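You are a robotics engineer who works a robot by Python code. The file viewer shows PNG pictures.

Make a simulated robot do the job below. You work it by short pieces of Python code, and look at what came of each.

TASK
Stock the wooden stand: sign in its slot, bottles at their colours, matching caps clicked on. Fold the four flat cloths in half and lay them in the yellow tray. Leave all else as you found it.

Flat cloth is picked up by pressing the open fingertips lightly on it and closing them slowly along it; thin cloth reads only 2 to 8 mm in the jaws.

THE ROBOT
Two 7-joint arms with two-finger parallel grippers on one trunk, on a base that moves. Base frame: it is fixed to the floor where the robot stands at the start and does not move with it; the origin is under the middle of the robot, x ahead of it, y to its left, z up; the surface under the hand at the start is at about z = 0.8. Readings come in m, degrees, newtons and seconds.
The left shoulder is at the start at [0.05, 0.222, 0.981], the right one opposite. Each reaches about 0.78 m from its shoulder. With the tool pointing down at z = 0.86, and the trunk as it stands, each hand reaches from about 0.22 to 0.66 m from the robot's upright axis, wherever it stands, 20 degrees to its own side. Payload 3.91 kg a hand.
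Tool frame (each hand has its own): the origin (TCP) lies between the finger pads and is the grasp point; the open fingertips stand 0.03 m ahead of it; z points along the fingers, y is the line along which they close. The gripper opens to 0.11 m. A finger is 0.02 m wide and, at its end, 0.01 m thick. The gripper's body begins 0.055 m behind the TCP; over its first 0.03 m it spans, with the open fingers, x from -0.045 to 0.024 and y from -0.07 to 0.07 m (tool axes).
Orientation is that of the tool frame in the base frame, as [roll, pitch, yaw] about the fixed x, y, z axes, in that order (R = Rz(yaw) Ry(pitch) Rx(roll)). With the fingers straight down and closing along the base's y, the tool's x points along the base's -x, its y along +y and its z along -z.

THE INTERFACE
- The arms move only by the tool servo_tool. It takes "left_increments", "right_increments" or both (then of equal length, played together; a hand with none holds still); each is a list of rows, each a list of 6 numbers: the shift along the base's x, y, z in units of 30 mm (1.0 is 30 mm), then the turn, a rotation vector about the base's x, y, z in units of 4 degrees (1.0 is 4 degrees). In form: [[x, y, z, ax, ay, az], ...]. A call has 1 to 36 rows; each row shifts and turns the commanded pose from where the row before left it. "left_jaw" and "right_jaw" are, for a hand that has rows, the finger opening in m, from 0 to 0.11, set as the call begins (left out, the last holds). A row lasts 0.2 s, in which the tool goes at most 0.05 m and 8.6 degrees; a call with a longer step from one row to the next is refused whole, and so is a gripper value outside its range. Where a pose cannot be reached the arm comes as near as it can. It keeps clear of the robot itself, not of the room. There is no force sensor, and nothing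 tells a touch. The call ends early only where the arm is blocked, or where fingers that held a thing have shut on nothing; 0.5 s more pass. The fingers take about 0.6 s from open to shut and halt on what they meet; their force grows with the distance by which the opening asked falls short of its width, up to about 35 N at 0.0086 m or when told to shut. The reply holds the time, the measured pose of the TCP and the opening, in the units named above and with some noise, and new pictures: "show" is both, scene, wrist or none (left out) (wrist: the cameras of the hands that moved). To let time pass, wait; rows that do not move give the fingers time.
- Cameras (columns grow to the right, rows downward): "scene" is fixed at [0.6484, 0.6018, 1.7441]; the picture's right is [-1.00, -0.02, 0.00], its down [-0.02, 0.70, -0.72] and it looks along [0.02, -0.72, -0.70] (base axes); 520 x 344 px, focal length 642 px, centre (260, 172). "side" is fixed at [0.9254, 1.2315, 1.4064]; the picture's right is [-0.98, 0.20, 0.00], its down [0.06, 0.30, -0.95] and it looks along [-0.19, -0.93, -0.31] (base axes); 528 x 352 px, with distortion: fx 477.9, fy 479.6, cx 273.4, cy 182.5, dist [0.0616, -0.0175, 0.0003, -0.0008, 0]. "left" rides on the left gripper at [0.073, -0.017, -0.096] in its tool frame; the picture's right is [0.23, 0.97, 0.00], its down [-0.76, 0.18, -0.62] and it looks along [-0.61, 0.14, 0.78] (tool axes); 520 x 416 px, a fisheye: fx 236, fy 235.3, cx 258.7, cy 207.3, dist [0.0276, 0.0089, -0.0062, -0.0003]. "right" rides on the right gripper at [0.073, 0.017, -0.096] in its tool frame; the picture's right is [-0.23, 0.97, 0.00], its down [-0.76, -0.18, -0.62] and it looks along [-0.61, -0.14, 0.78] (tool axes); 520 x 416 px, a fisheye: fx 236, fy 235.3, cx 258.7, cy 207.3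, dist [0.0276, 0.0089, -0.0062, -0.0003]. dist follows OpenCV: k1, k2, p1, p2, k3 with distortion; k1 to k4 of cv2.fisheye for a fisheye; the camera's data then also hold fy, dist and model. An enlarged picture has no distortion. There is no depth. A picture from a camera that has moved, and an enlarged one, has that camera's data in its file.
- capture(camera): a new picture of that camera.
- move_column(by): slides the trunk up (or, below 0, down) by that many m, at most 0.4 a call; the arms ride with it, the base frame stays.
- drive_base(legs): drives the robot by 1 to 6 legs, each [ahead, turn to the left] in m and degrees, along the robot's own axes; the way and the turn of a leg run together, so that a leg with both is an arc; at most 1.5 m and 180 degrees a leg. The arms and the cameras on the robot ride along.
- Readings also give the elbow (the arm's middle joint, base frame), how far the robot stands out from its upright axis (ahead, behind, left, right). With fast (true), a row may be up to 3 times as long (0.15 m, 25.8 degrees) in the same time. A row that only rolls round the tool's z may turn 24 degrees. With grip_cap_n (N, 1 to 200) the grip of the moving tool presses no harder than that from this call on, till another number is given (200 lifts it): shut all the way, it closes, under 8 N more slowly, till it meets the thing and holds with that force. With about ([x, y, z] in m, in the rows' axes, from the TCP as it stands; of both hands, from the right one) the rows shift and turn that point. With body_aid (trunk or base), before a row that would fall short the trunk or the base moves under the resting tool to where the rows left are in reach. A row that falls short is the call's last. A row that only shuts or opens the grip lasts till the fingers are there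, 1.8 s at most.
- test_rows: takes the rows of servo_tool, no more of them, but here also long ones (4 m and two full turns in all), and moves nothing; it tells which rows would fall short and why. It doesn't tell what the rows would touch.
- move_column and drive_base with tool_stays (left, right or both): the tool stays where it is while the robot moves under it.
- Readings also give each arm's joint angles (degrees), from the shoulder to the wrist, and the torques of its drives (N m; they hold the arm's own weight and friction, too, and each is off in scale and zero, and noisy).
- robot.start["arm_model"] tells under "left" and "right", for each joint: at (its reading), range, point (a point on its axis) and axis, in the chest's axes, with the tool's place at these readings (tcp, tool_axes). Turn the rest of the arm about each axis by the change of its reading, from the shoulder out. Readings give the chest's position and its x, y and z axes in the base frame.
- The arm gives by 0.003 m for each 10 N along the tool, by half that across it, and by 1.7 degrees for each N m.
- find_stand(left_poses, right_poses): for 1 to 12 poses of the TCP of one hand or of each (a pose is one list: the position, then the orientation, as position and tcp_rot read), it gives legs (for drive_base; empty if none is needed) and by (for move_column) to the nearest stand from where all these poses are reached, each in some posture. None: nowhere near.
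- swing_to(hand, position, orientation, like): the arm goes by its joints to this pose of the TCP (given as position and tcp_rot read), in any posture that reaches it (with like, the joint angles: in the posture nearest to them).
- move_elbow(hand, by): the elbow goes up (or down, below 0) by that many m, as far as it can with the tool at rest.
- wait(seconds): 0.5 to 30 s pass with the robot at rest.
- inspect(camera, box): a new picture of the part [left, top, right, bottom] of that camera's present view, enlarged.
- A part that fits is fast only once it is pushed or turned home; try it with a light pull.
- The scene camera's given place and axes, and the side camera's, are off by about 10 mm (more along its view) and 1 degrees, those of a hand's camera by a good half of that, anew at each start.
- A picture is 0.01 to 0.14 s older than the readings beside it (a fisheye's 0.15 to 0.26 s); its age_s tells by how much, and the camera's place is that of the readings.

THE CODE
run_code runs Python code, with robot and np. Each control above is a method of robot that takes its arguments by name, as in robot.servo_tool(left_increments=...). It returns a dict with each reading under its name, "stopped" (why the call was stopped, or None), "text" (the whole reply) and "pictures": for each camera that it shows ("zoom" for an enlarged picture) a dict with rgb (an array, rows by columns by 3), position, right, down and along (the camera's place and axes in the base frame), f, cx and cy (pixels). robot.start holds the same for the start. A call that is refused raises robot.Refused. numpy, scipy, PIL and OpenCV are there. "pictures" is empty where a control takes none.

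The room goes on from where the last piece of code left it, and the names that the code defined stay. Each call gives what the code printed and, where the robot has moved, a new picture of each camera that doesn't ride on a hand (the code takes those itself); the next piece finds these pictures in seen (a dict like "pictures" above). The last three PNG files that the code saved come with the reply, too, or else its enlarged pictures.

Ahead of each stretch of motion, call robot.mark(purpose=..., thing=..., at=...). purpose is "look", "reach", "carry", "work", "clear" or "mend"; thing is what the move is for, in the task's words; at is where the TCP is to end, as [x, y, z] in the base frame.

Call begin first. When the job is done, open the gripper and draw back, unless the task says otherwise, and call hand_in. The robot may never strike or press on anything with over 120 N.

Request:
begin()

```text
The code runs in /workdir/runs/start0.
t: 0.0
left_position: [0.4031, 0.0177, 1.0692]
left_tcp_rot: [-180.0, 0.0, -180.0]
left_finger_gap: 0.11
left_joint angles: [140.3, 9.5, -108.9, 73.1, -40.6, 97.9, -121.4]
left_joint torques: [12.23, 2.08, 4.77, -3.47, 0.04, 0.04, 0.01]
left_elbow: [0.244, 0.253, 1.205]
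right_position: [0.3919, -0.2681, 1.1007]
right_tcp_rot: [180.0, 0.0, 180.0]
right_finger_gap: 0.11
right_joint angles: [-22.5, 140.4, 49.5, 83.4, -44.6, 106.3, -148.1]
right_joint torques: [8.54, 4.48, 3.78, -3.89, -0.05, 0.0, -0.18]
right_elbow: [0.153, -0.4, 1.196]
trunk travel left (down, up): [-0.223, 0.26]
robot x, y, heading: [0.0019, -0.0011, 0.2]
stands out: [0.45, 0.29, 0.32, 0.47]
chest position: [-0.0, 0.0, 0.9806]
chest axes: [[1.0, 0.0, 0.0], [0.0, 1.0, 0.0], [0.0, 0.0, 1.0]]
at 0 s; pictures: scene, side
```

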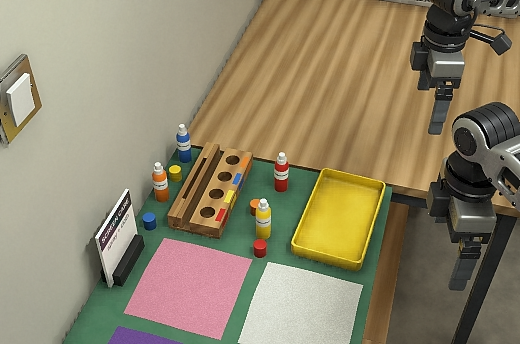

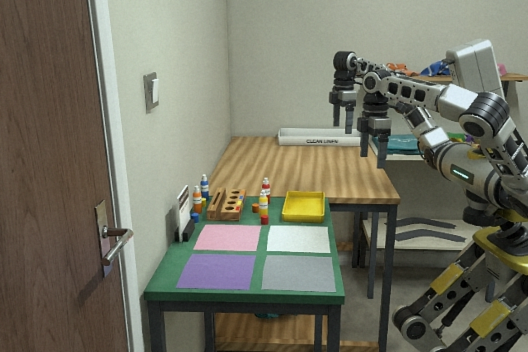

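```python
import json
print(robot.start.keys())
print(robot.start['arm_model'])
for k,v in robot.start['pictures'].items():
    print(k,{a:b for a,b in v.items() if a!='rgb'})
from PIL import Image
def save(p,name,scale=1):
    im=Image.fromarray(p['rgb'] if isinstance(p,dict) else p)
    if scale!=1: im=im.resize((int(im.width*scale),int(im.height*scale)),Image.LANCZOS)
    im.save(name)
r=robot.inspect(camera='scene',box=[130,110,310,270])
z1=r['pictures']['zoom']; print({a:b for a,b in z1.items() if a!='rgb'}, z1['rgb'].shape)
save(z1,'z1.png')
r=robot.inspect(camera='side',box=[130,150,360,320])
z2=r['pictures']['zoom']; save(z2,'z2.png');print({a:b for a,b in z2.items() if a!='rgb'}, z2['rgb'].shape)
r=robot.inspect(camera='scene',box=[70,170,190,310])
z3=r['pictures']['zoom']; save(z3,'z3.png')
```

```text
dict_keys(['stopped', 'text', 't', 'left_position', 'left_tcp_rot', 'left_finger_gap', 'left_joint angles', 'left_joint torques', 'left_elbow', 'right_position', 'right_tcp_rot', 'right_finger_gap', 'right_joint angles', 'right_joint torques', 'right_elbow', 'trunk travel left (down, up)', 'robot x, y, heading', 'stands out', 'chest position', 'chest axes', 'pictures', 'arm_model'])
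{'left': {'at': [140.3, 9.47, -108.88, 73.13, -40.64, 97.89, -121.4], 'range': [[-66.0, 170.0], [-23.0, 147.0], [-147.0, 147.0], [2.0, 144.0], [-164.0, 164.0], [-115.0, 115.0], [-172.0, 172.0]], 'point': [[0.05, 0.1578, 0.0], [0.05, 0.2222, 0.0], [0.1063, 0.2369, 0.0678], [0.2445, 0.2526, 0.2241], [0.3021, 0.1832, 0.2518], [0.4032, 0.0176, 0.2786], [0.4032, 0.0176, 0.2236]], 'axis': [[0.0, -1.0, 0.0], [-0.7694, 0.0, 0.6388], [-0.6301, -0.1646, -0.7589], [0.694, 0.3191, -0.6454], [-0.5162, 0.8454, -0.1371], [0.8535, 0.5211, -0.0004], [0.0004, 0.0, 1.0]], 'slides': [False, False, False, False, False, False, False], 'tcp': [0.4031, 0.0176, 0.0886], 'tool_axes': [[-1.0, -0.0001, 0.0004], [-0.0001, 1.0, 0.0], [-0.0004, 0.0, -1.0]]}, 'right': {'at': [-22.47, 140.37, 49.46, 83.39, -44.56, 106.28, -148.06], 'range': [[-66.0, 170.0], [-23.0, 147.0], [-147.0, 147.0], [2.0, 144.0], [-164.0, 164.0], [-115.0, 115.0], [-172.0, 172.0]], 'point': [[0.05, -0.1578, 0.0], [0.05, -0.2222, 0.0], [0.0763, -0.2792, 0.0635], [0.1533, -0.4003, 0.2158], [0.2324, -0.3675, 0.2553], [0.3919, -0.268, 0.3102], [0.3919, -0.2681, 0.2552]], 'axis': [[0.0, -1.0, 0.0], [-0.9241, 0.0, 0.3821], [0.2943, -0.6378, 0.7118], [-0.5438, 0.5006, 0.6735], [0.8145, 0.5081, 0.2801], [-0.5292, 0.8485, -0.0002], [-0.0001, -0.0003, -1.0]], 'slides': [False, False, False, False, False, False, False], 'tcp': [0.3919, -0.2681, 0.1202], 'tool_axes': [[-1.0, -0.0002, 0.0001], [-0.0002, 1.0, -0.0003], [-0.0001, -0.0003, -1.0]]}}
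scene {'position': array([0.6484, 0.6018, 1.7441]), 'right': array([-0.9997, -0.024 ,  0.    ]), 'down': array([-0.0167,  0.697 , -0.7169]), 'along': array([ 0.0172, -0.7167, -0.6972]), 'f': 641.9, 'cx': 260.0, 'cy': 172.0, 'age_s': 0.068}
right {'position': array([ 0.3193, -0.251 ,  1.1978]), 'right': array([0.2274, 0.9738, 0.0017]), 'down': array([ 0.7622, -0.179 ,  0.6221]), 'along': array([ 0.606 , -0.1402, -0.783 ]), 'f': 236.0, 'cx': 258.7, 'cy': 207.3, 'fy': 235.3, 'dist': array([ 0.0276,  0.0089, -0.0062, -0.0003]), 'model': 'fisheye', 'age_s': 0.196}
left {'position': array([0.3307, 0.    , 1.1652]), 'right': array([-0.227 ,  0.9739,  0.0023]), 'down': array([0.7625, 0.1763, 0.6226]), 'along': array([ 0.6059,  0.143 , -0.7826]), 'f': 236.0, 'cx': 258.7, 'cy': 207.3, 'fy': 235.3, 'dist': array([ 0.0276,  0.0089, -0.0062, -0.0003]), 'model': 'fisheye', 'age_s': 0.216}
side {'position': array([0.9254, 1.2315, 1.4064]), 'right': array([-0.9798,  0.2001,  0.    ]), 'down': array([ 0.0612,  0.2998, -0.952 ]), 'along': array([-0.1905, -0.9328, -0.306 ]), 'f': 477.9, 'cx': 273.4, 'cy': 182.5, 'fy': 479.6, 'dist': array([ 0.0616, -0.0175,  0.0003, -0.0008,  0.    ]), 'model': 'radial', 'age_s': 0.091}
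{'position': array([0.6484, 0.6018, 1.7441]), 'right': array([-0.9997, -0.024 ,  0.    ]), 'down': array([-0.0167,  0.697 , -0.7169]), 'along': array([ 0.0172, -0.7167, -0.6972]), 'f': 1380.1, 'cx': 346.0, 'cy': 133.3, 'age_s': 0.068} (344, 520, 3)
{'position': array([0.9254, 1.2315, 1.4064]), 'right': array([-0.9798,  0.2001,  0.    ]), 'down': array([ 0.0612,  0.2998, -0.952 ]), 'along': array([-0.1905, -0.9328, -0.306 ]), 'f': 1003.5, 'cx': 322.8, 'cy': 67.9, 'age_s': 0.091} (354, 528, 3)
at 0 s; pictures: z1.png, z2.png, z3.png
```

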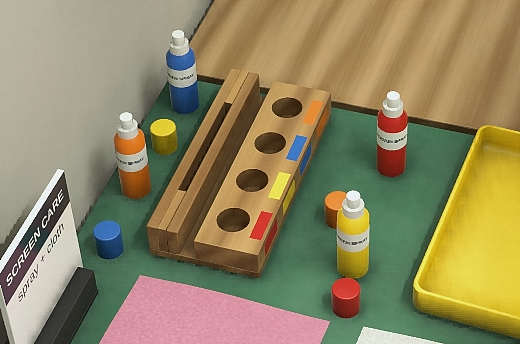

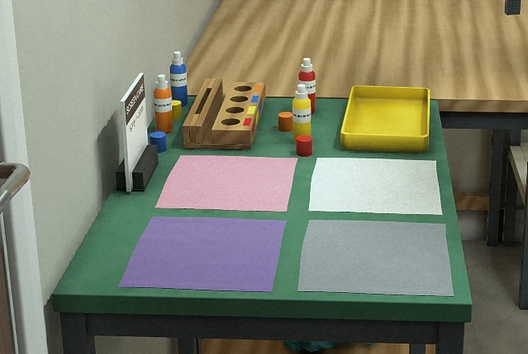

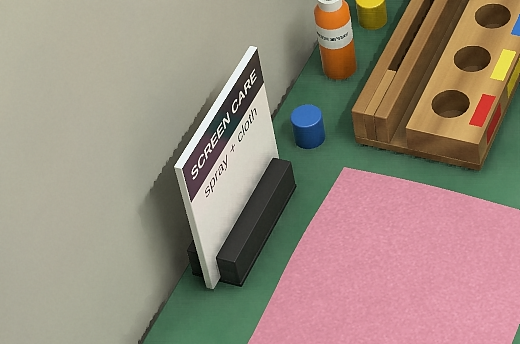

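```python
L0=robot.capture(camera='left')['pictures']['left']; R0=robot.capture(camera='right')['pictures']['right']
save(L0,'l.png',2); save(R0,'r.png',2)
```

```text
at 0 s; pictures: l.png, r.png
```

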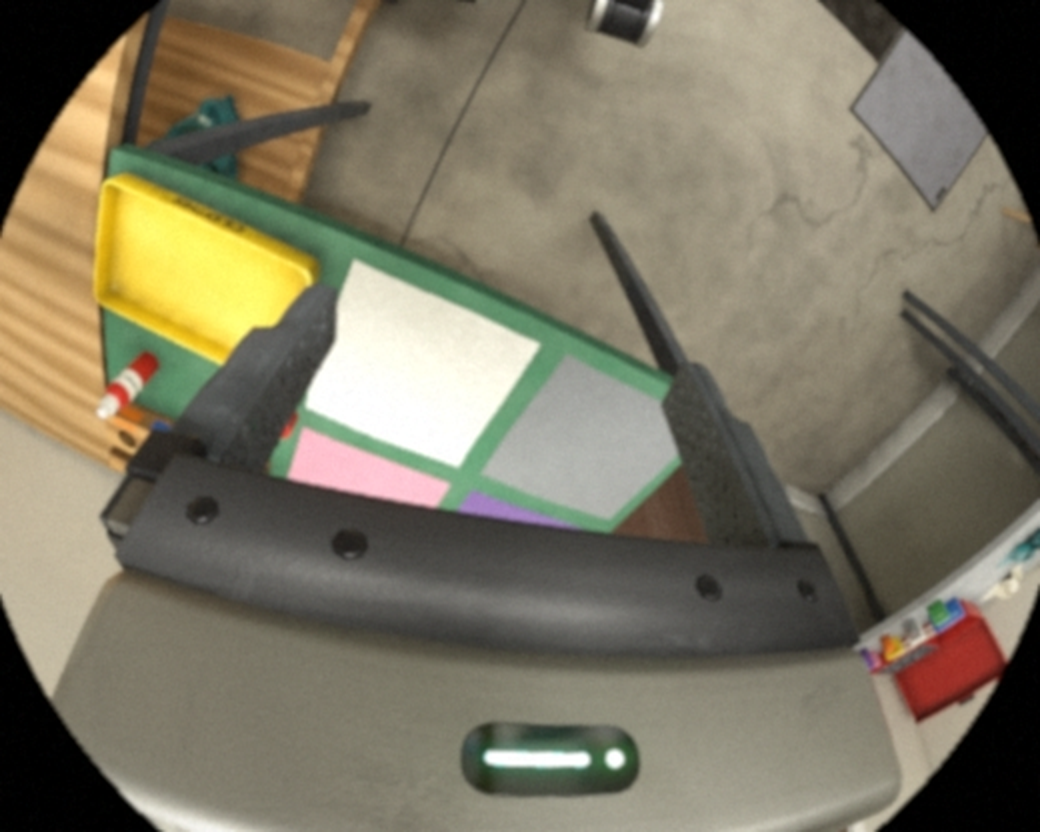

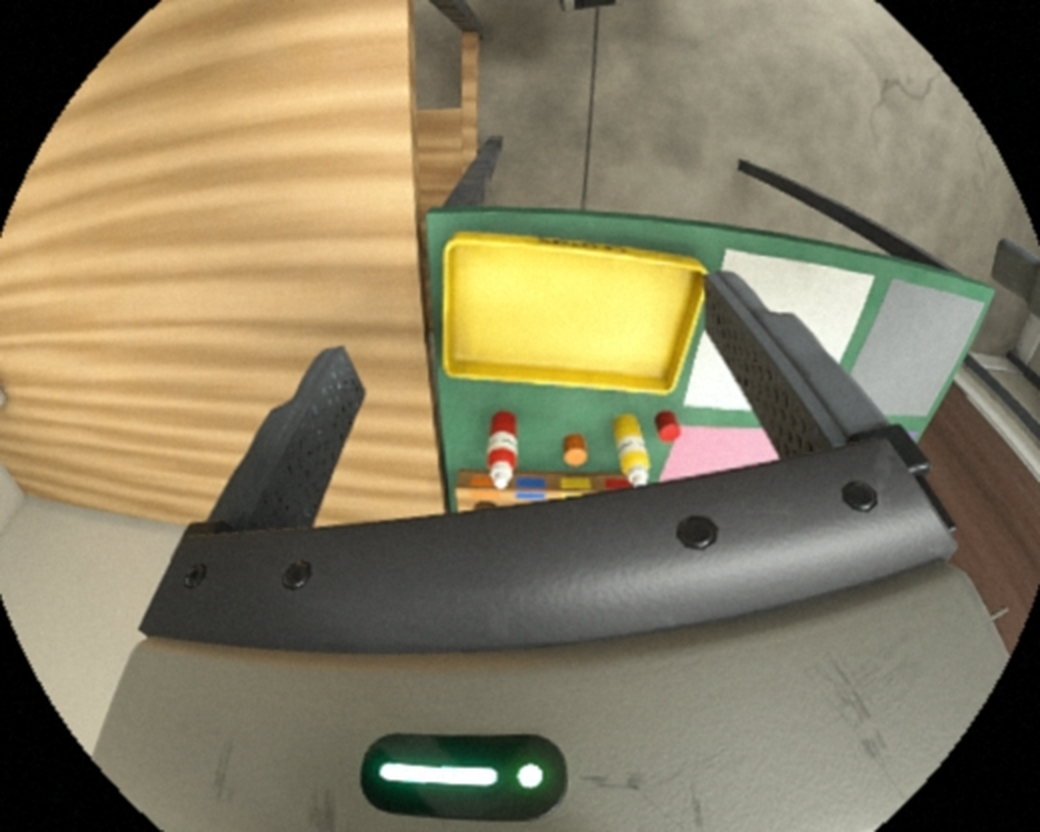

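```python
import cv2
from scipy.spatial.transform import Rotation as Rot
from scipy.optimize import least_squares
from PIL import ImageDraw
def camR(p):
    M=np.array([p['right'],p['down'],p['along']],float)
    U,S,Vt=np.linalg.svd(M); return U@Vt
def ray(p,u,v):
    fx=p['f']; fy=p.get('fy',fx); m=p.get('model')
    x=(u-p['cx'])/fx; y=(v-p['cy'])/fy
    if m=='fisheye':
        k=p['dist']; td=np.hypot(x,y); t=td
        for i in range(20):
            t-= (t*(1+k[0]*t**2+k[1]*t**4+k[2]*t**6+k[3]*t**8)-td)/(1+3*k[0]*t**2+5*k[1]*t**4+7*k[2]*t**6+9*k[3]*t**8)
        d=np.array([np.sin(t)*x/max(td,1e-9),np.sin(t)*y/max(td,1e-9),np.cos(t)])
    elif m=='radial':
        q=cv2.undistortPoints(np.array([[[x,y]]],float),np.eye(3),np.array(p['dist'],float))[0,0]
        d=np.array([q[0],q[1],1])
    else: d=np.array([x,y,1.])
    d=camR(p).T@d
    return np.array(p['position'],float), d/np.linalg.norm(d)
def proj(p,P):
    q=camR(p)@(np.array(P,float)-p['position']); fx=p['f']; fy=p.get('fy',fx); m=p.get('model')
    if m=='fisheye':
        k=p['dist']; r=np.hypot(q[0],q[1]); t=np.arctan2(r,q[2]); td=t*(1+k[0]*t**2+k[1]*t**4+k[2]*t**6+k[3]*t**8)
        x,y=td*q[0]/max(r,1e-12),td*q[1]/max(r,1e-12)
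    elif m=='radial':
        k=p['dist']; x,y=q[0]/q[2],q[1]/q[2]; r2=x*x+y*y; s=1+k[0]*r2+k[1]*r2**2+k[4]*r2**3
        x,y=x*s+2*k[2]*x*y+k[3]*(r2+2*x*x), y*s+k[2]*(r2+2*y*y)+2*k[3]*x*y
    else: x,y=q[0]/q[2],q[1]/q[2]
    return np.array([p['cx']+fx*x,p['cy']+fy*y])
def onz(p,u,v,z):
    o,d=ray(p,u,v); return o+d*(z-o[2])/d[2]
def tri(obs):
    A=np.zeros((3,3)); b=np.zeros(3); rs=[]
    for p,u,v in obs:
        o,d=ray(p,u,v); M=np.eye(3)-np.outer(d,d); A+=M; b+=M@o; rs.append((o,M))
    X=np.linalg.solve(A,b)
    return X,[round(1000*np.linalg.norm(M@(X-o)),1) for o,M in rs]
np.set_printoptions(precision=4,suppress=True,linewidth=160)
def zoom(cam,box,name=None,scale=2):
    p=robot.inspect(camera=cam,box=[int(round(b)) for b in box])['pictures']['zoom']
    if name: save(p,name,scale)
    return p
S1=zoom('scene',[150,130,270,245],'a.png')
D1=zoom('side',[170,165,290,245],'b.png')
RZ=zoom('right',[200,90,370,270],'c.png')
for p in (S1,D1,RZ): print(p['rgb'].shape,{a:b for a,b in p.items() if a!='rgb'})
```

```text
(344, 520, 3) {'position': array([0.6484, 0.6018, 1.7441]), 'right': array([-0.9997, -0.024 ,  0.    ]), 'down': array([-0.0167,  0.697 , -0.7169]), 'along': array([ 0.0172, -0.7167, -0.6972]), 'f': 1920.2, 'cx': 409.6, 'cy': 125.6, 'age_s': 0.068}
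(354, 528, 3) {'position': array([0.9254, 1.2315, 1.4064]), 'right': array([-0.9798,  0.2001,  0.    ]), 'down': array([ 0.0612,  0.2998, -0.952 ]), 'along': array([-0.1905, -0.9328, -0.306 ]), 'f': 2109.1, 'cx': 454.6, 'cy': 78.1, 'age_s': 0.091}
(520, 520, 3) {'position': array([ 0.3193, -0.251 ,  1.1978]), 'right': array([0.2274, 0.9738, 0.0017]), 'down': array([ 0.7622, -0.179 ,  0.6221]), 'along': array([ 0.606 , -0.1402, -0.783 ]), 'f': 593.0, 'cx': 177.6, 'cy': 346.1, 'age_s': 0.196}
at 0 s; pictures: a.png, b.png, c.png
```

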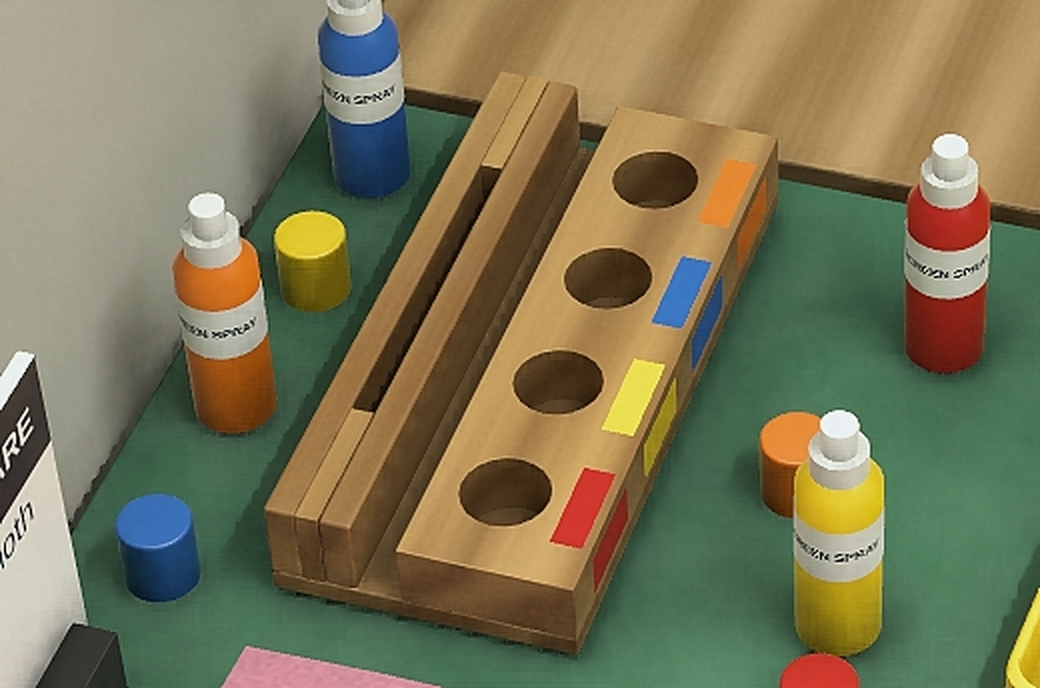

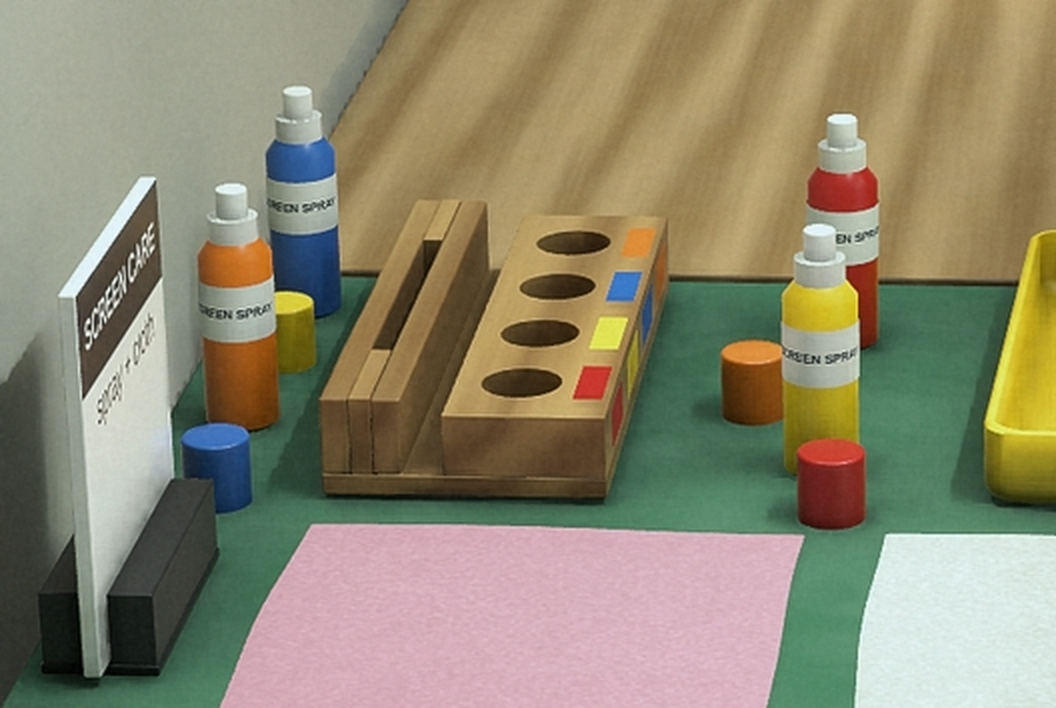

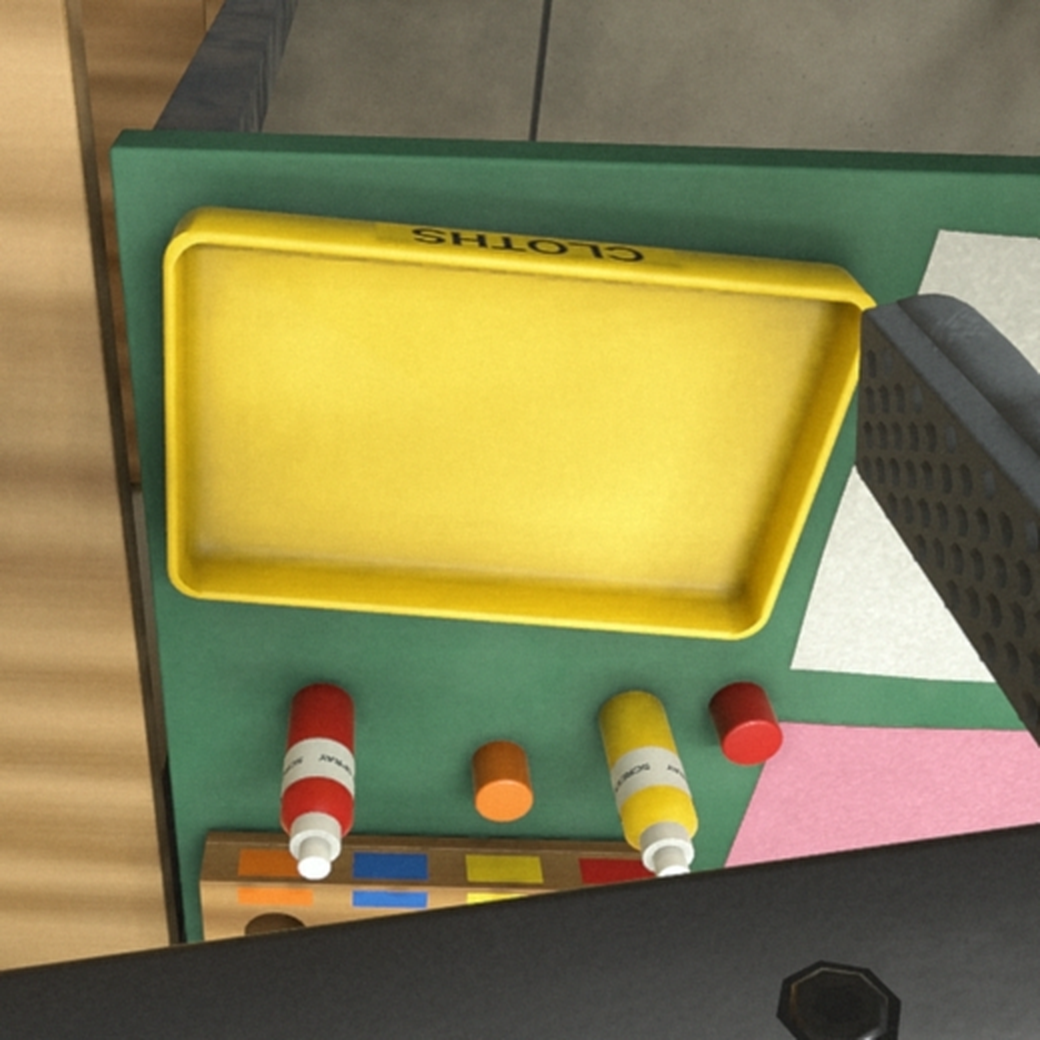

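```python
S2=zoom('scene',[230,140,410,344],'a.png')
D2=zoom('side',[135,180,355,320],'b.png')
LZ=zoom('left',[120,110,350,280],'c.png')
for p in (S2,D2,LZ): print(p['rgb'].shape,{a:b for a,b in p.items() if a!='rgb'})
```

```text
(344, 520, 3) {'position': array([0.6484, 0.6018, 1.7441]), 'right': array([-0.9997, -0.024 ,  0.    ]), 'down': array([-0.0167,  0.697 , -0.7169]), 'along': array([ 0.0172, -0.7167, -0.6972]), 'f': 1082.4, 'cx': 158.8, 'cy': 54.0, 'age_s': 0.068}
(354, 528, 3) {'position': array([0.9254, 1.2315, 1.4064]), 'right': array([-0.9798,  0.2001,  0.    ]), 'down': array([ 0.0612,  0.2998, -0.952 ]), 'along': array([-0.1905, -0.9328, -0.306 ]), 'f': 1151.5, 'cx': 331.6, 'cy': 15.8, 'age_s': 0.091}
(520, 520, 3) {'position': array([0.3307, 0.    , 1.1652]), 'right': array([-0.227 ,  0.9739,  0.0023]), 'down': array([0.7625, 0.1763, 0.6226]), 'along': array([ 0.6059,  0.143 , -0.7826]), 'f': 460.3, 'cx': 322.1, 'cy': 290.8, 'age_s': 0.216}
at 0 s; pictures: a.png, b.png, c.png
```

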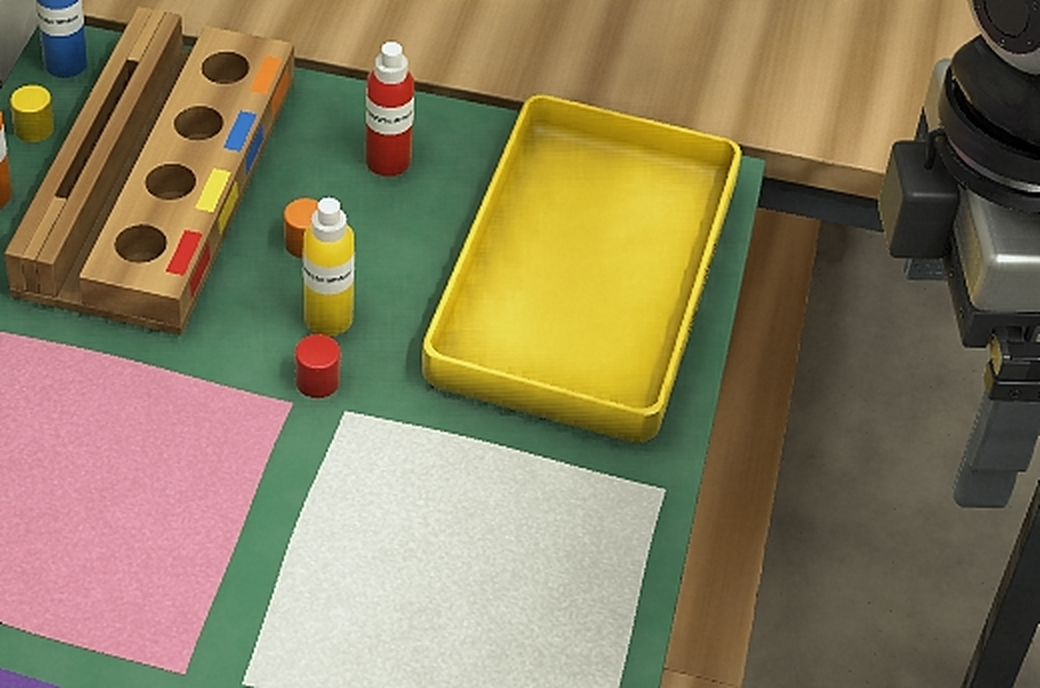

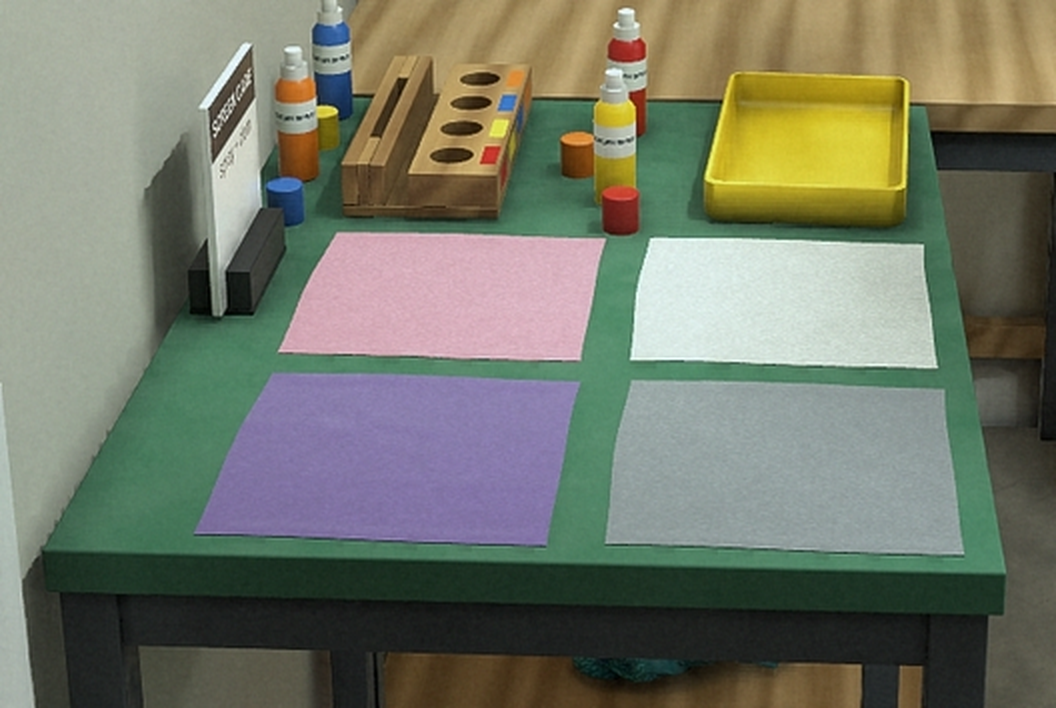

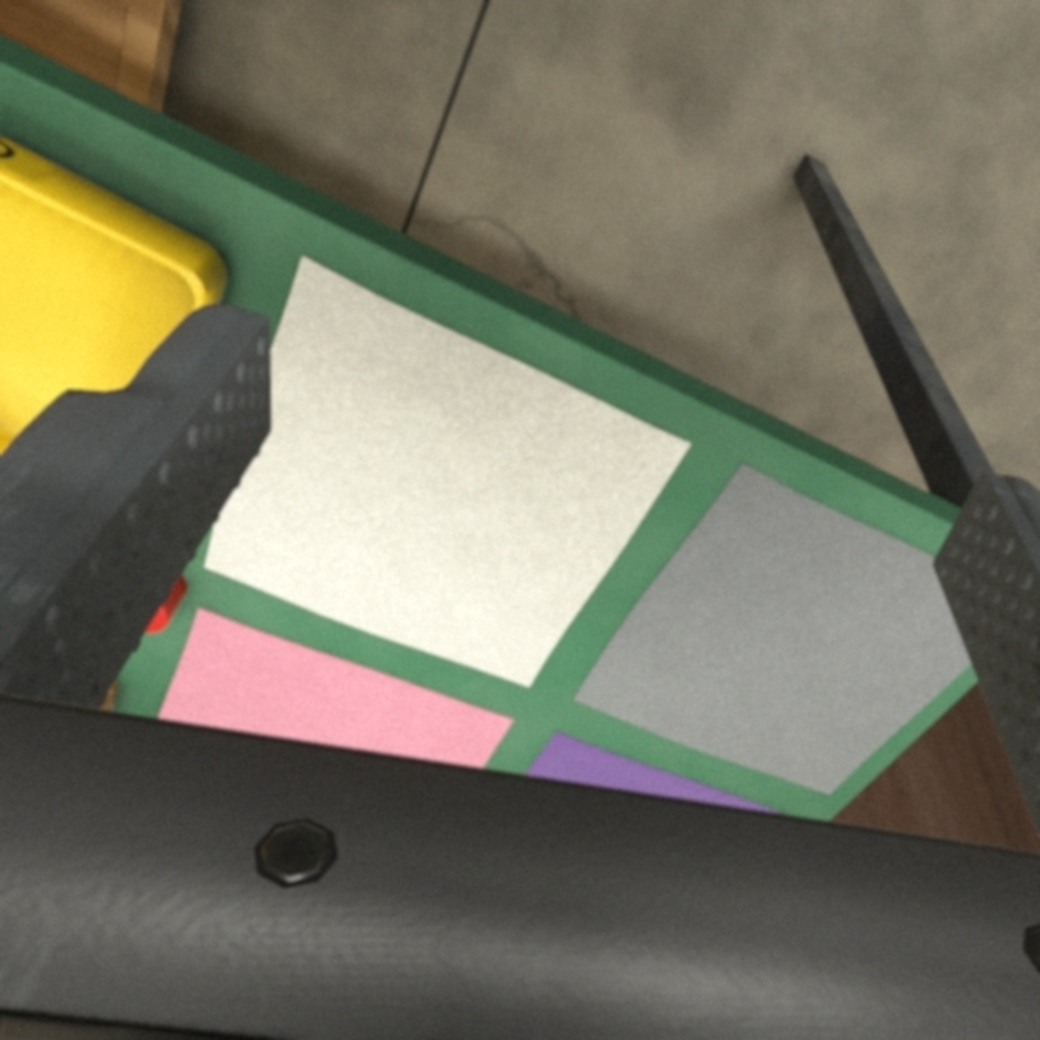

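```python
OBS=[]  # (pointname, camkey, pic, u, v)
def add(cam,pic,d,scale=2):
    for k,(x,y) in d.items(): OBS.append((k,cam,pic,x/scale,y/scale))
add('scene',S1,dict(capB=(155,521),capY=(310,235),nozO=(206,206),nozR=(950,147),nozY=(839,423),hO=(655,180),hB=(608,278),hY=(558,382),hR=(505,492),
  b1=(397,549),b2=(575,590),b3=(778,136),b4=(618,107),r1=(266,510),r2=(352,529),r4=(501,71),r3=(577,86),s1=(354,408),s2=(375,411),s4=(482,166),s3=(501,169),p_fr=(247,647),base2=(579,654)))
add('side',D1,dict(capB=(215,436),nozO=(231,188),nozB=(297,91),nozR=(842,119),nozY=(819,229),hO=(573,243),hB=(557,286),hY=(540,333),hR=(521,383),
  b1=(443,415),b2=(606,419),b3=(667,217),b4=(524,215),r1=(320,398),r2=(398,402),r4=(417,200),r3=(486,202),s1=(370,349),s2=(390,350),s4=(424,239),s3=(443,240),p_fr=(312,524),p_nr=(804,535),w_fr=(885,534),capR=(831,452),capO=(752,352),base2=(604,499)))
add('right',RZ,dict(nozR=(314,866),capO=(503,799),capR=(751,740),w_fr=(791,668),w_nr=(940,230),t_nr=(113,149)))
add('scene',S2,dict(capR=(318,351),w_fr=(345,411),w_nr=(664,490),w_fl=(243,683),p_nr=(292,403),p_nl=(186,674),t_nr=(765,160),capO=(302,213)))
add('side',D2,dict(p_fr=(334,233),p_nr=(605,239),p_nl=(581,360),p_fl=(278,352),w_fr=(650,238),w_nr=(923,244),w_nl=(937,368),w_fl=(630,359),
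  v_fr=(271,373),v_nr=(580,381),v_nl=(547,545),v_fl=(193,534),g_fr=(631,380),g_nr=(945,390),g_nl=(963,555),g_fl=(605,544),t_fl=(44,549),t_nl=(1005,573),t_nr=(927,106)))
add('left',LZ,dict(w_nr=(303,256),w_nl=(692,443),w_fl=(530,687),w_fr=(204,567),p_nr=(199,608),p_nl=(514,719),g_nr=(742,463),g_fr=(574,699),g_fl=(830,794),v_nr=(559,732)))
CAMS=['scene','side','left','right']
CORR={c:np.zeros(6) for c in CAMS}
def corr(p,c):
    # c: rot vector (camera axes), shift (camera axes)
    R=camR(p); q=dict(p); R2=Rot.from_rotvec(c[:3]).as_matrix()@R
    q['right'],q['down'],q['along']=R2; q['position']=np.array(p['position'])+R.T@c[3:]
    return q
def BA(flat=('p_','w_','v_','g_','t_','base'),verbose=True):
    names=sorted({o[0] for o in OBS}); cnt={n:len({(o[1],tuple(np.round(o[2]['position'],3))) for o in OBS if o[0]==n}) for n in names}
    isflat=lambda n:n.startswith(flat)
    names=[n for n in names if cnt[n]>1 or isflat(n)]
    X0=[]
    for n in names:
        ob=[(corr(o[2],CORR[o[1]]),o[3],o[4]) for o in OBS if o[0]==n]
        X0.append(tri(ob)[0] if cnt[n]>1 else onz(*ob[0],0.8))
    idx={n:i for i,n in enumerate(names)}; obs=[o for o in OBS if o[0] in idx]
    sig={'scene':(np.radians(.7),.008),'side':(np.radians(.7),.008),'left':(np.radians(.4),.004),'right':(np.radians(.4),.004)}
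    def f(x):
        C={c:x[6*i:6*i+6] for i,c in enumerate(CAMS)}; zt=x[24]; X=x[25:].reshape(-1,3); r=[]; cache={}
        for n,c,p,u,v in obs:
            if id(p) not in cache: cache[id(p)]=corr(p,C[c])
            r+=list((proj(cache[id(p)],X[idx[n]])-[u,v])/0.7)
        for c in CAMS: r+=list(C[c][:3]/sig[c][0])+list(C[c][3:]/sig[c][1])
        for n in names:
            if isflat(n): r.append((X[idx[n],2]-zt-(0.002 if n[:2] in('p_','w_','v_','g_') else 0))/0.001)
        return np.array(r)
    x0=np.r_[np.concatenate([CORR[c] for c in CAMS]),0.8,np.ravel(X0)]
    s=least_squares(f,x0,x_scale=0.01,loss='soft_l1',f_scale=2)
    for i,c in enumerate(CAMS): CORR[c]=s.x[6*i:6*i+6]
    PT={n:s.x[25:].reshape(-1,3)[i] for n,i in idx.items()}
    r=f(s.x)[:2*len(obs)].reshape(-1,2)*0.7
    cov=np.linalg.inv(s.jac.T@s.jac); sd=np.sqrt(np.diag(cov))
    if verbose:
        print('zt',s.x[24],sd[24],'rms px',np.sqrt((r**2).mean()))
        for c in CAMS: print(c,np.degrees(CORR[c][:3]),CORR[c][3:]*1000)
        for o,e in zip(obs,r):
            if np.linalg.norm(e)>1.5: print('  big',o[0],o[1],e)
        for n in names: print(n,PT[n],np.round(sd[25+3*idx[n]:28+3*idx[n]]*1000,1))
    return PT,s.x[24]
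PT,ZT=BA()
```

```text
zt 0.7967290322551469 0.004046550128443191 rms px 0.2319806703577757
scene [-0.5871  0.2799  0.3145] [ 0.2902  0.7739 -5.6069]
side [ 0.5853 -0.0799 -0.1082] [-5.2609 -1.8795  6.4683]
left [ 0.1577 -0.105   0.1182] [ 4.1111 -0.3206 -2.1781]
right [0.0907 0.3357 0.2353] [-2.1604  0.2353  3.263 ]
b1 [ 0.808  -0.2128  0.8307] [3.9 4.3 4.1]
b2 [ 0.7499 -0.1978  0.8302] [3.7 4.2 4.1]
b3 [ 0.6944 -0.4159  0.8296] [3.9 5.2 4.2]
b4 [ 0.7525 -0.4289  0.8303] [4.  5.4 4.2]
base2 [ 0.7506 -0.1996  0.7974] [3.7 4.2 4.1]
capB [ 0.8897 -0.2301  0.8223] [4.2 4.6 4.1]
capO [ 0.683  -0.2746  0.8218] [3.6 4.2 4.1]
capR [ 0.6716 -0.1691  0.8221] [3.4 3.9 4.1]
g_fl [0.754  0.2251 0.7987] [3.6 3.7 4.1]
g_fr [0.7073 0.0528 0.7987] [3.5 3.5 4.1]
g_nl [0.5818 0.2719 0.7987] [3.4 4.  4.2]
g_nr [0.5352 0.1003 0.7987] [3.1 3.3 4. ]
hB [ 0.7498 -0.3398  0.8306] [3.9 4.8 4.1]
hO [ 0.7368 -0.3908  0.83  ] [3.9 5.1 4.2]
hR [ 0.776  -0.2391  0.8304] [3.8 4.4 4.1]
hY [ 0.7628 -0.2893  0.8306] [3.8 4.6 4.1]
nozO [ 0.8765 -0.306   0.8919] [4.2 4.8 3.9]
nozR [ 0.6338 -0.3441  0.8909] [3.6 4.2 3.8]
nozY [ 0.6671 -0.2148  0.8917] [3.4 4.1 3.9]
p_fl [ 0.9043 -0.0253  0.7987] [4.1 5.1 4.2]
p_fr [ 0.8579 -0.1982  0.7981] [4.1 4.4 4.1]
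p_nl [0.7313 0.022  0.7988] [3.5 3.5 4.1]
p_nr [ 0.6853 -0.1508  0.7984] [3.5 3.9 4.1]
r1 [ 0.8512 -0.223   0.8368] [4.  4.4 4.1]
r2 [ 0.8231 -0.2173  0.835 ] [3.9 4.3 4.1]
r3 [ 0.7675 -0.4342  0.8352] [4.1 5.5 4.2]
r4 [ 0.7955 -0.4408  0.8359] [4.2 5.6 4.2]
s1 [ 0.8287 -0.2698  0.8364] [4.  4.6 4.1]
s2 [ 0.8216 -0.2691  0.8358] [4.  4.6 4.1]
s3 [ 0.7903 -0.3874  0.8365] [4.1 5.2 4.2]
s4 [ 0.7975 -0.3886  0.8369] [4.1 5.2 4.2]
t_fl [1.0292 0.1695 0.7967] [4.6 4.9 4.2]
t_nl [0.5659 0.2889 0.7967] [3.4 4.  4.2]
t_nr [ 0.3995 -0.3526  0.7969] [3.4 4.3 4.2]
v_fl [0.9559 0.1736 0.7987] [4.3 4.7 4.2]
v_fr [0.9095 0.0013 0.7987] [4.1 5.  4.2]
v_nl [0.7825 0.2205 0.7987] [3.7 4.2 4.2]
v_nr [0.7363 0.0491 0.799 ] [3.5 3.6 4.1]
w_fl [0.7028 0.0266 0.799 ] [3.4 3.5 4.1]
w_fr [ 0.6564 -0.1464  0.7984] [3.4 3.8 4.1]
w_nl [0.5307 0.0746 0.7989] [3.1 3.3 4. ]
w_nr [ 0.4837 -0.0984  0.7987] [3.1 3.6 4.1]
at 0 s; pictures: none, as the robot has not moved
```

```python
S3=zoom('scene',[70,180,190,295],'a.png')
D3=zoom('side',[150,168,240,248],'b.png')
S4=zoom('scene',[125,115,225,205],'c.png')
```

```text
at 0 s; pictures: a.png, b.png, c.png
```

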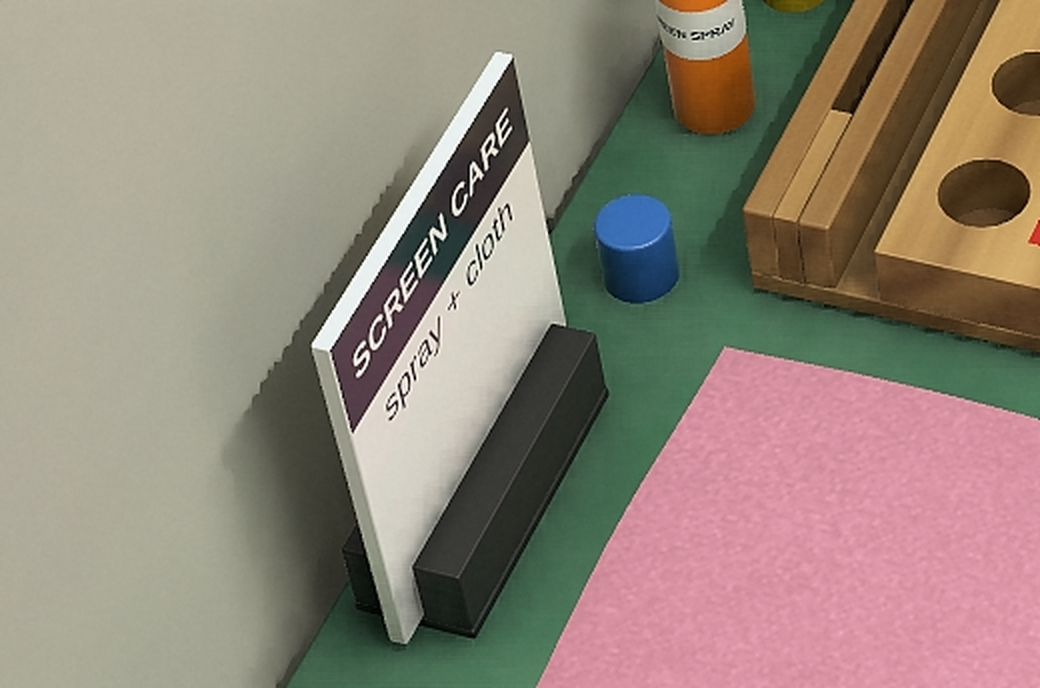

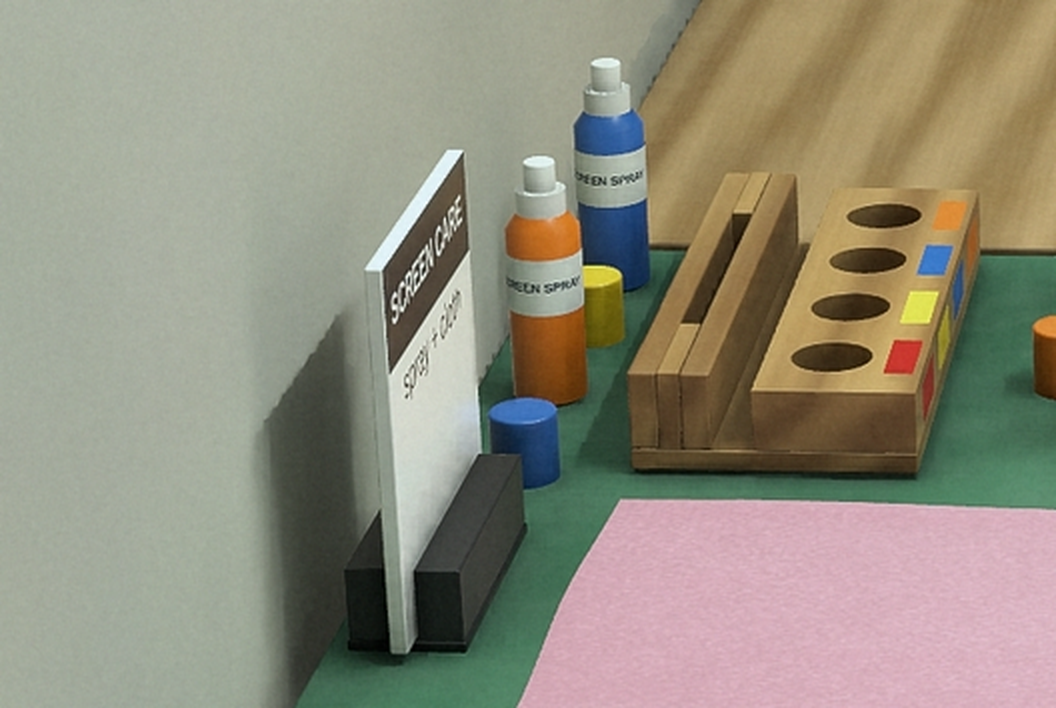

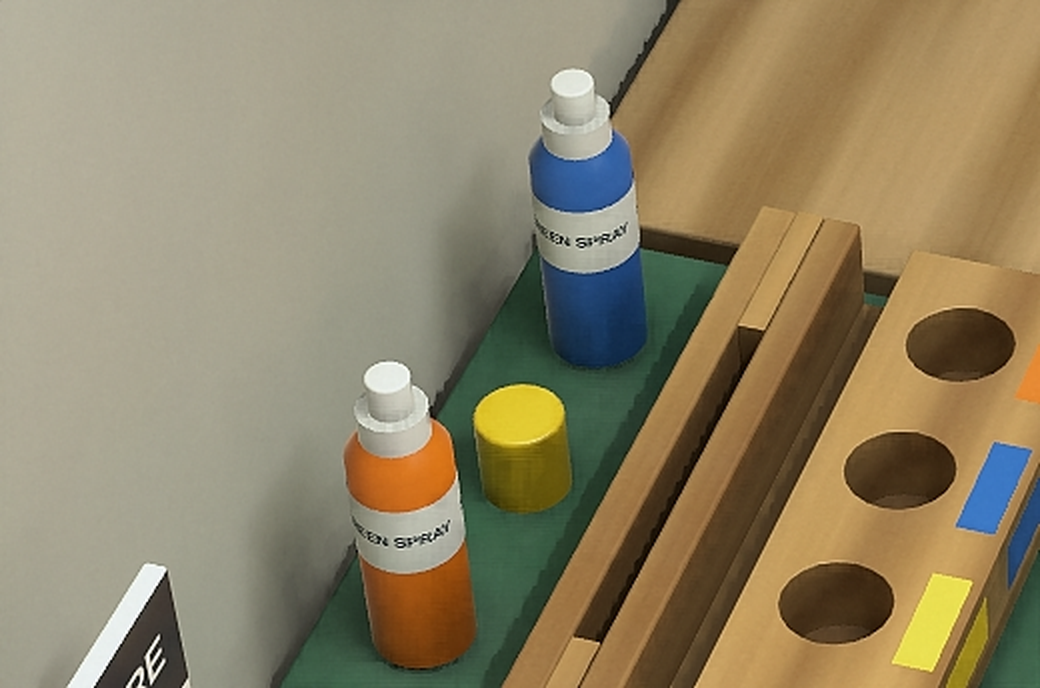

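```python
S5=zoom('scene',[0,45,120,150],'a.png')
D5=zoom('side',[120,60,200,125],'b.png')
D6=zoom('side',[300,130,528,352],'c.png')
```

```text
at 0 s; pictures: a.png, b.png, c.png
```

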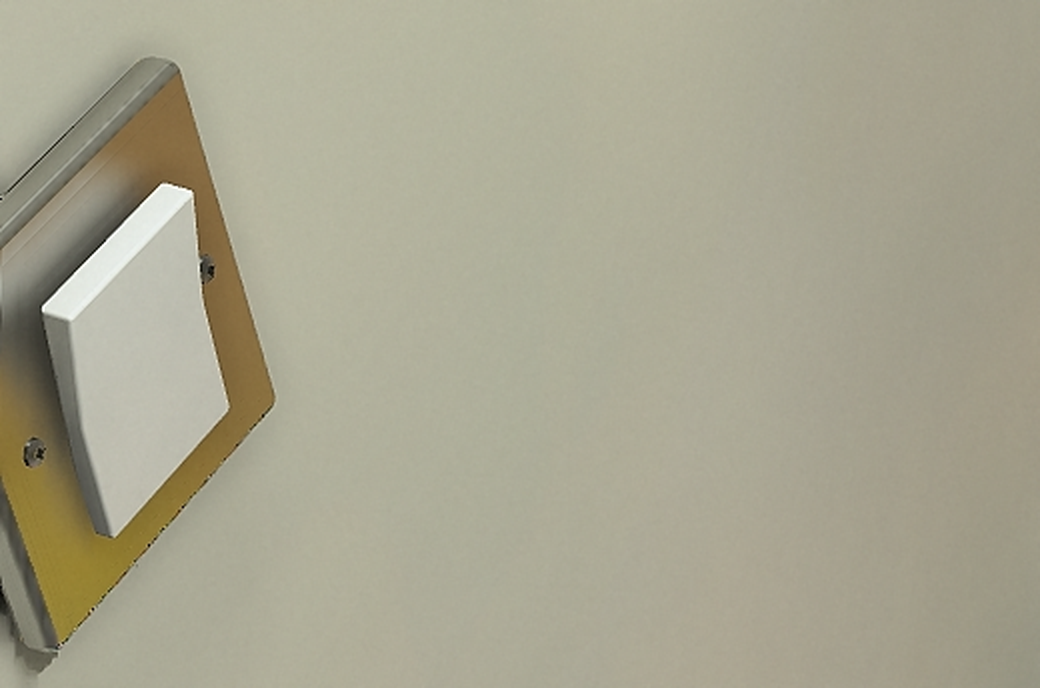

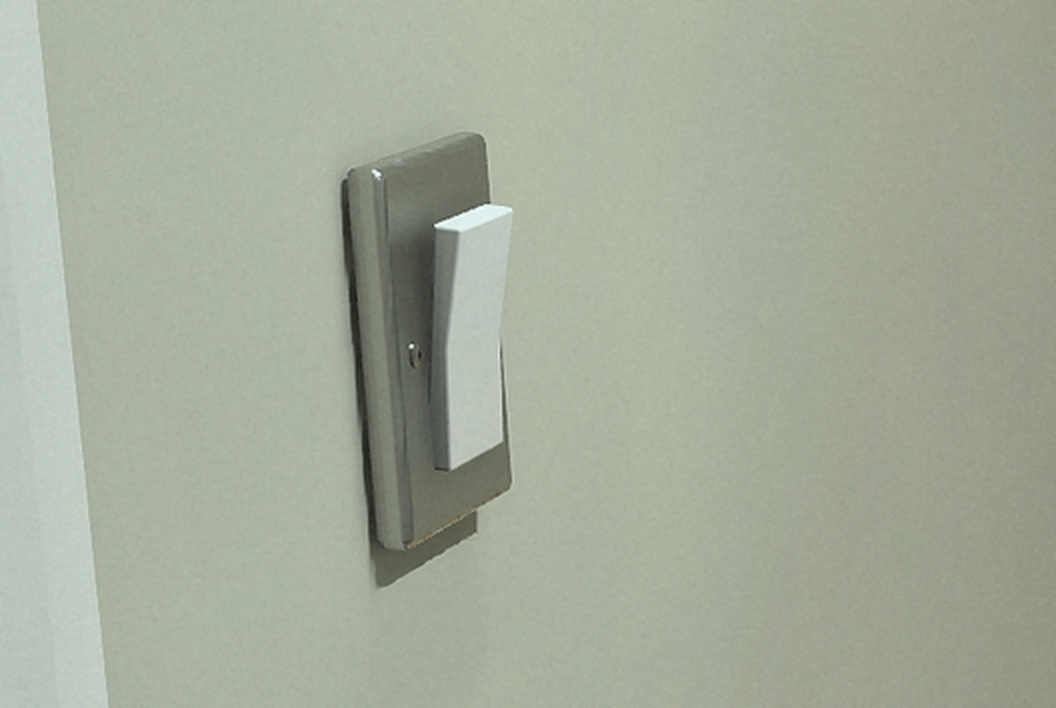

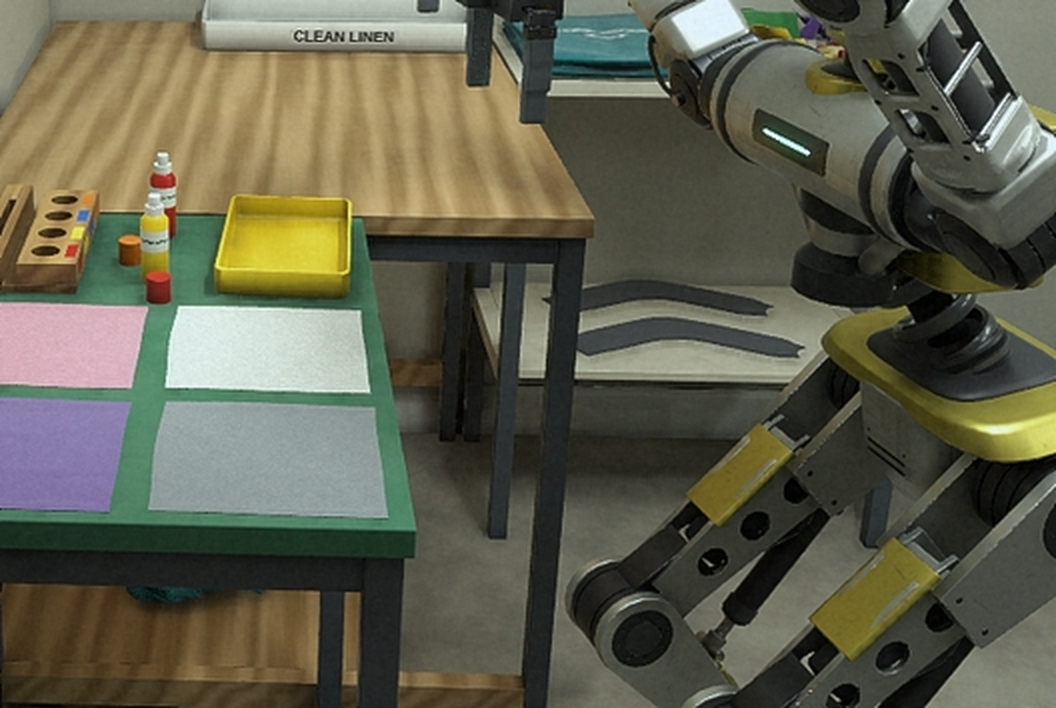

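```python
add('scene',S3,dict(sg1=(311,347),sg2=(330,350),sg3=(513,55),sg4=(495,52),sg5=(389,641),sg6=(406,644),hd1=(414,568),hd2=(460,577),hd3=(597,333),hd4=(553,324),hd5=(343,550),base_h2=(474,637),base_h3=(609,394),capB=(633,221),p_fr=(725,348),hR=(984,192)))
add('side',D3,dict(sg1=(365,270),sg2=(384,271),sg3=(463,151),sg4=(447,150),sg5=(390,653),sg6=(408,654),hd1=(415,571),hd2=(460,572),hd3=(521,455),hd4=(481,454),hd5=(345,570),base_h2=(467,652),base_h3=(527,528),capB=(523,411),p_fr=(621,499),nozB=(605,64),nozO=(539,162),capY=(597,277)))
add('scene',S4,dict(nozB=(573,82),nozO=(387,376),capY=(520,414),hO=(960,344),hB=(900,470),hY=(836,602),s4=(738,326),s3=(764,331),s1=(574,637),s2=(600,642),t_fr=(541,247)))
add('scene',S5,dict(sw1=(72,319),sw2=(193,193),sw3=(229,407),sw4=(114,537),sw5=(34,453),sw6=(58,650)))
add('side',D5,dict(sw1=(457,231),sw2=(512,209),sw3=(502,441),sw4=(450,470),sw5=(415,355),sw6=(408,548)))
PT,ZT=BA(verbose=False)
TH=np.arctan2(*(PT['t_nl']-PT['t_nr'])[[1,0]])-np.pi/2
print(np.degrees(TH),ZT)
U=np.array([np.cos(TH),np.sin(TH),0]); V=np.array([-np.sin(TH),np.cos(TH),0]); Z=np.array([0,0,1.])
RT=np.array([U,V,Z]).T
def T(P): return RT.T@np.array(P,float)
def B(*a):
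    a=a[0] if len(a)==1 else a
    return RT@np.array(a,float)
for n,P in PT.items(): print(n,T(P))
cs=lambda p,c:corr(p,CORR[c])
print('wood corner',T(onz(cs(D6,'side'),594/2,220/2,0.8)), T(onz(cs(D6,'side'),400/2,216/2,0.8)))
```

```text
-14.4909858776201 0.7971501401315525
b1 [ 0.8347 -0.0036  0.8306]
b2 [ 0.7748 -0.0036  0.8302]
b3 [ 0.7757 -0.2291  0.8293]
b4 [ 0.8352 -0.2271  0.8298]
base2 [ 0.7758 -0.0052  0.7975]
base_h2 [0.9075 0.1499 0.7974]
base_h3 [0.9072 0.0511 0.798 ]
capB [ 0.9182 -0.0003  0.8218]
capO [ 0.7293 -0.0947  0.8219]
capR [0.6919 0.0044 0.8223]
capY [ 0.9199 -0.1411  0.8216]
g_fl [0.6729 0.4066 0.7991]
g_fr [0.6708 0.2281 0.7991]
g_nl [0.4943 0.4083 0.7992]
g_nr [0.4922 0.2308 0.7992]
hB [ 0.8102 -0.1414  0.8304]
hO [ 0.8106 -0.1944  0.8296]
hR [ 0.8104 -0.0374  0.8302]
hY [ 0.8103 -0.0894  0.8304]
hd1 [0.9225 0.1504 0.8265]
hd2 [0.908  0.1494 0.8261]
hd3 [0.9082 0.05   0.8258]
hd4 [0.9224 0.051  0.8265]
hd5 [0.9459 0.1501 0.8261]
nozB [ 0.9231 -0.2032  0.8898]
nozO [ 0.9246 -0.0774  0.8912]
nozR [ 0.6992 -0.1743  0.891 ]
nozY [ 0.699  -0.0403  0.8921]
p_fl [0.8811 0.2028 0.7992]
p_fr [0.8791 0.023  0.798 ]
p_nl [0.7017 0.2043 0.7991]
p_nr [0.7005 0.0256 0.7986]
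r1 [ 0.879  -0.0027  0.8366]
r2 [ 0.8504 -0.0042  0.8349]
r3 [ 0.8511 -0.2285  0.8348]
r4 [ 0.8799 -0.2279  0.8354]
s1 [ 0.8688 -0.0532  0.8363]
s2 [ 0.8618 -0.0539  0.8359]
s3 [ 0.8615 -0.1774  0.8361]
s4 [ 0.8687 -0.1769  0.8365]
sg1 [0.9297 0.1611 0.9361]
sg2 [0.9241 0.1604 0.9357]
sg3 [0.9249 0.0403 0.9352]
sg4 [0.9303 0.0411 0.9358]
sg5 [0.9298 0.1611 0.8017]
sg6 [0.9243 0.1605 0.8013]
sw1 [0.9509 0.2204 1.2676]
sw2 [0.9503 0.1781 1.268 ]
sw3 [0.9572 0.1775 1.2134]
sw4 [0.9571 0.221  1.2134]
sw5 [0.9602 0.2309 1.2412]
sw6 [0.9623 0.24   1.1985]
t_fl [0.9534 0.4225 0.7972]
t_fr [ 0.9527 -0.2331  0.7972]
t_nl [0.4746 0.4207 0.7972]
t_nr [ 0.4746 -0.2413  0.7974]
v_fl [0.8814 0.4078 0.7992]
v_fr [0.8795 0.2298 0.7992]
v_nl [0.7018 0.4093 0.7992]
v_nr [0.6999 0.2318 0.7993]
w_fl [0.673  0.2016 0.7994]
w_fr [0.6714 0.0226 0.7986]
w_nl [0.4943 0.2049 0.7994]
w_nr [0.4923 0.0257 0.7991]
wood corner [ 0.2134 -0.2406  0.8   ] [ 0.4321 -0.2426  0.8   ]
at 0 s; pictures: none, as the robot has not moved
```

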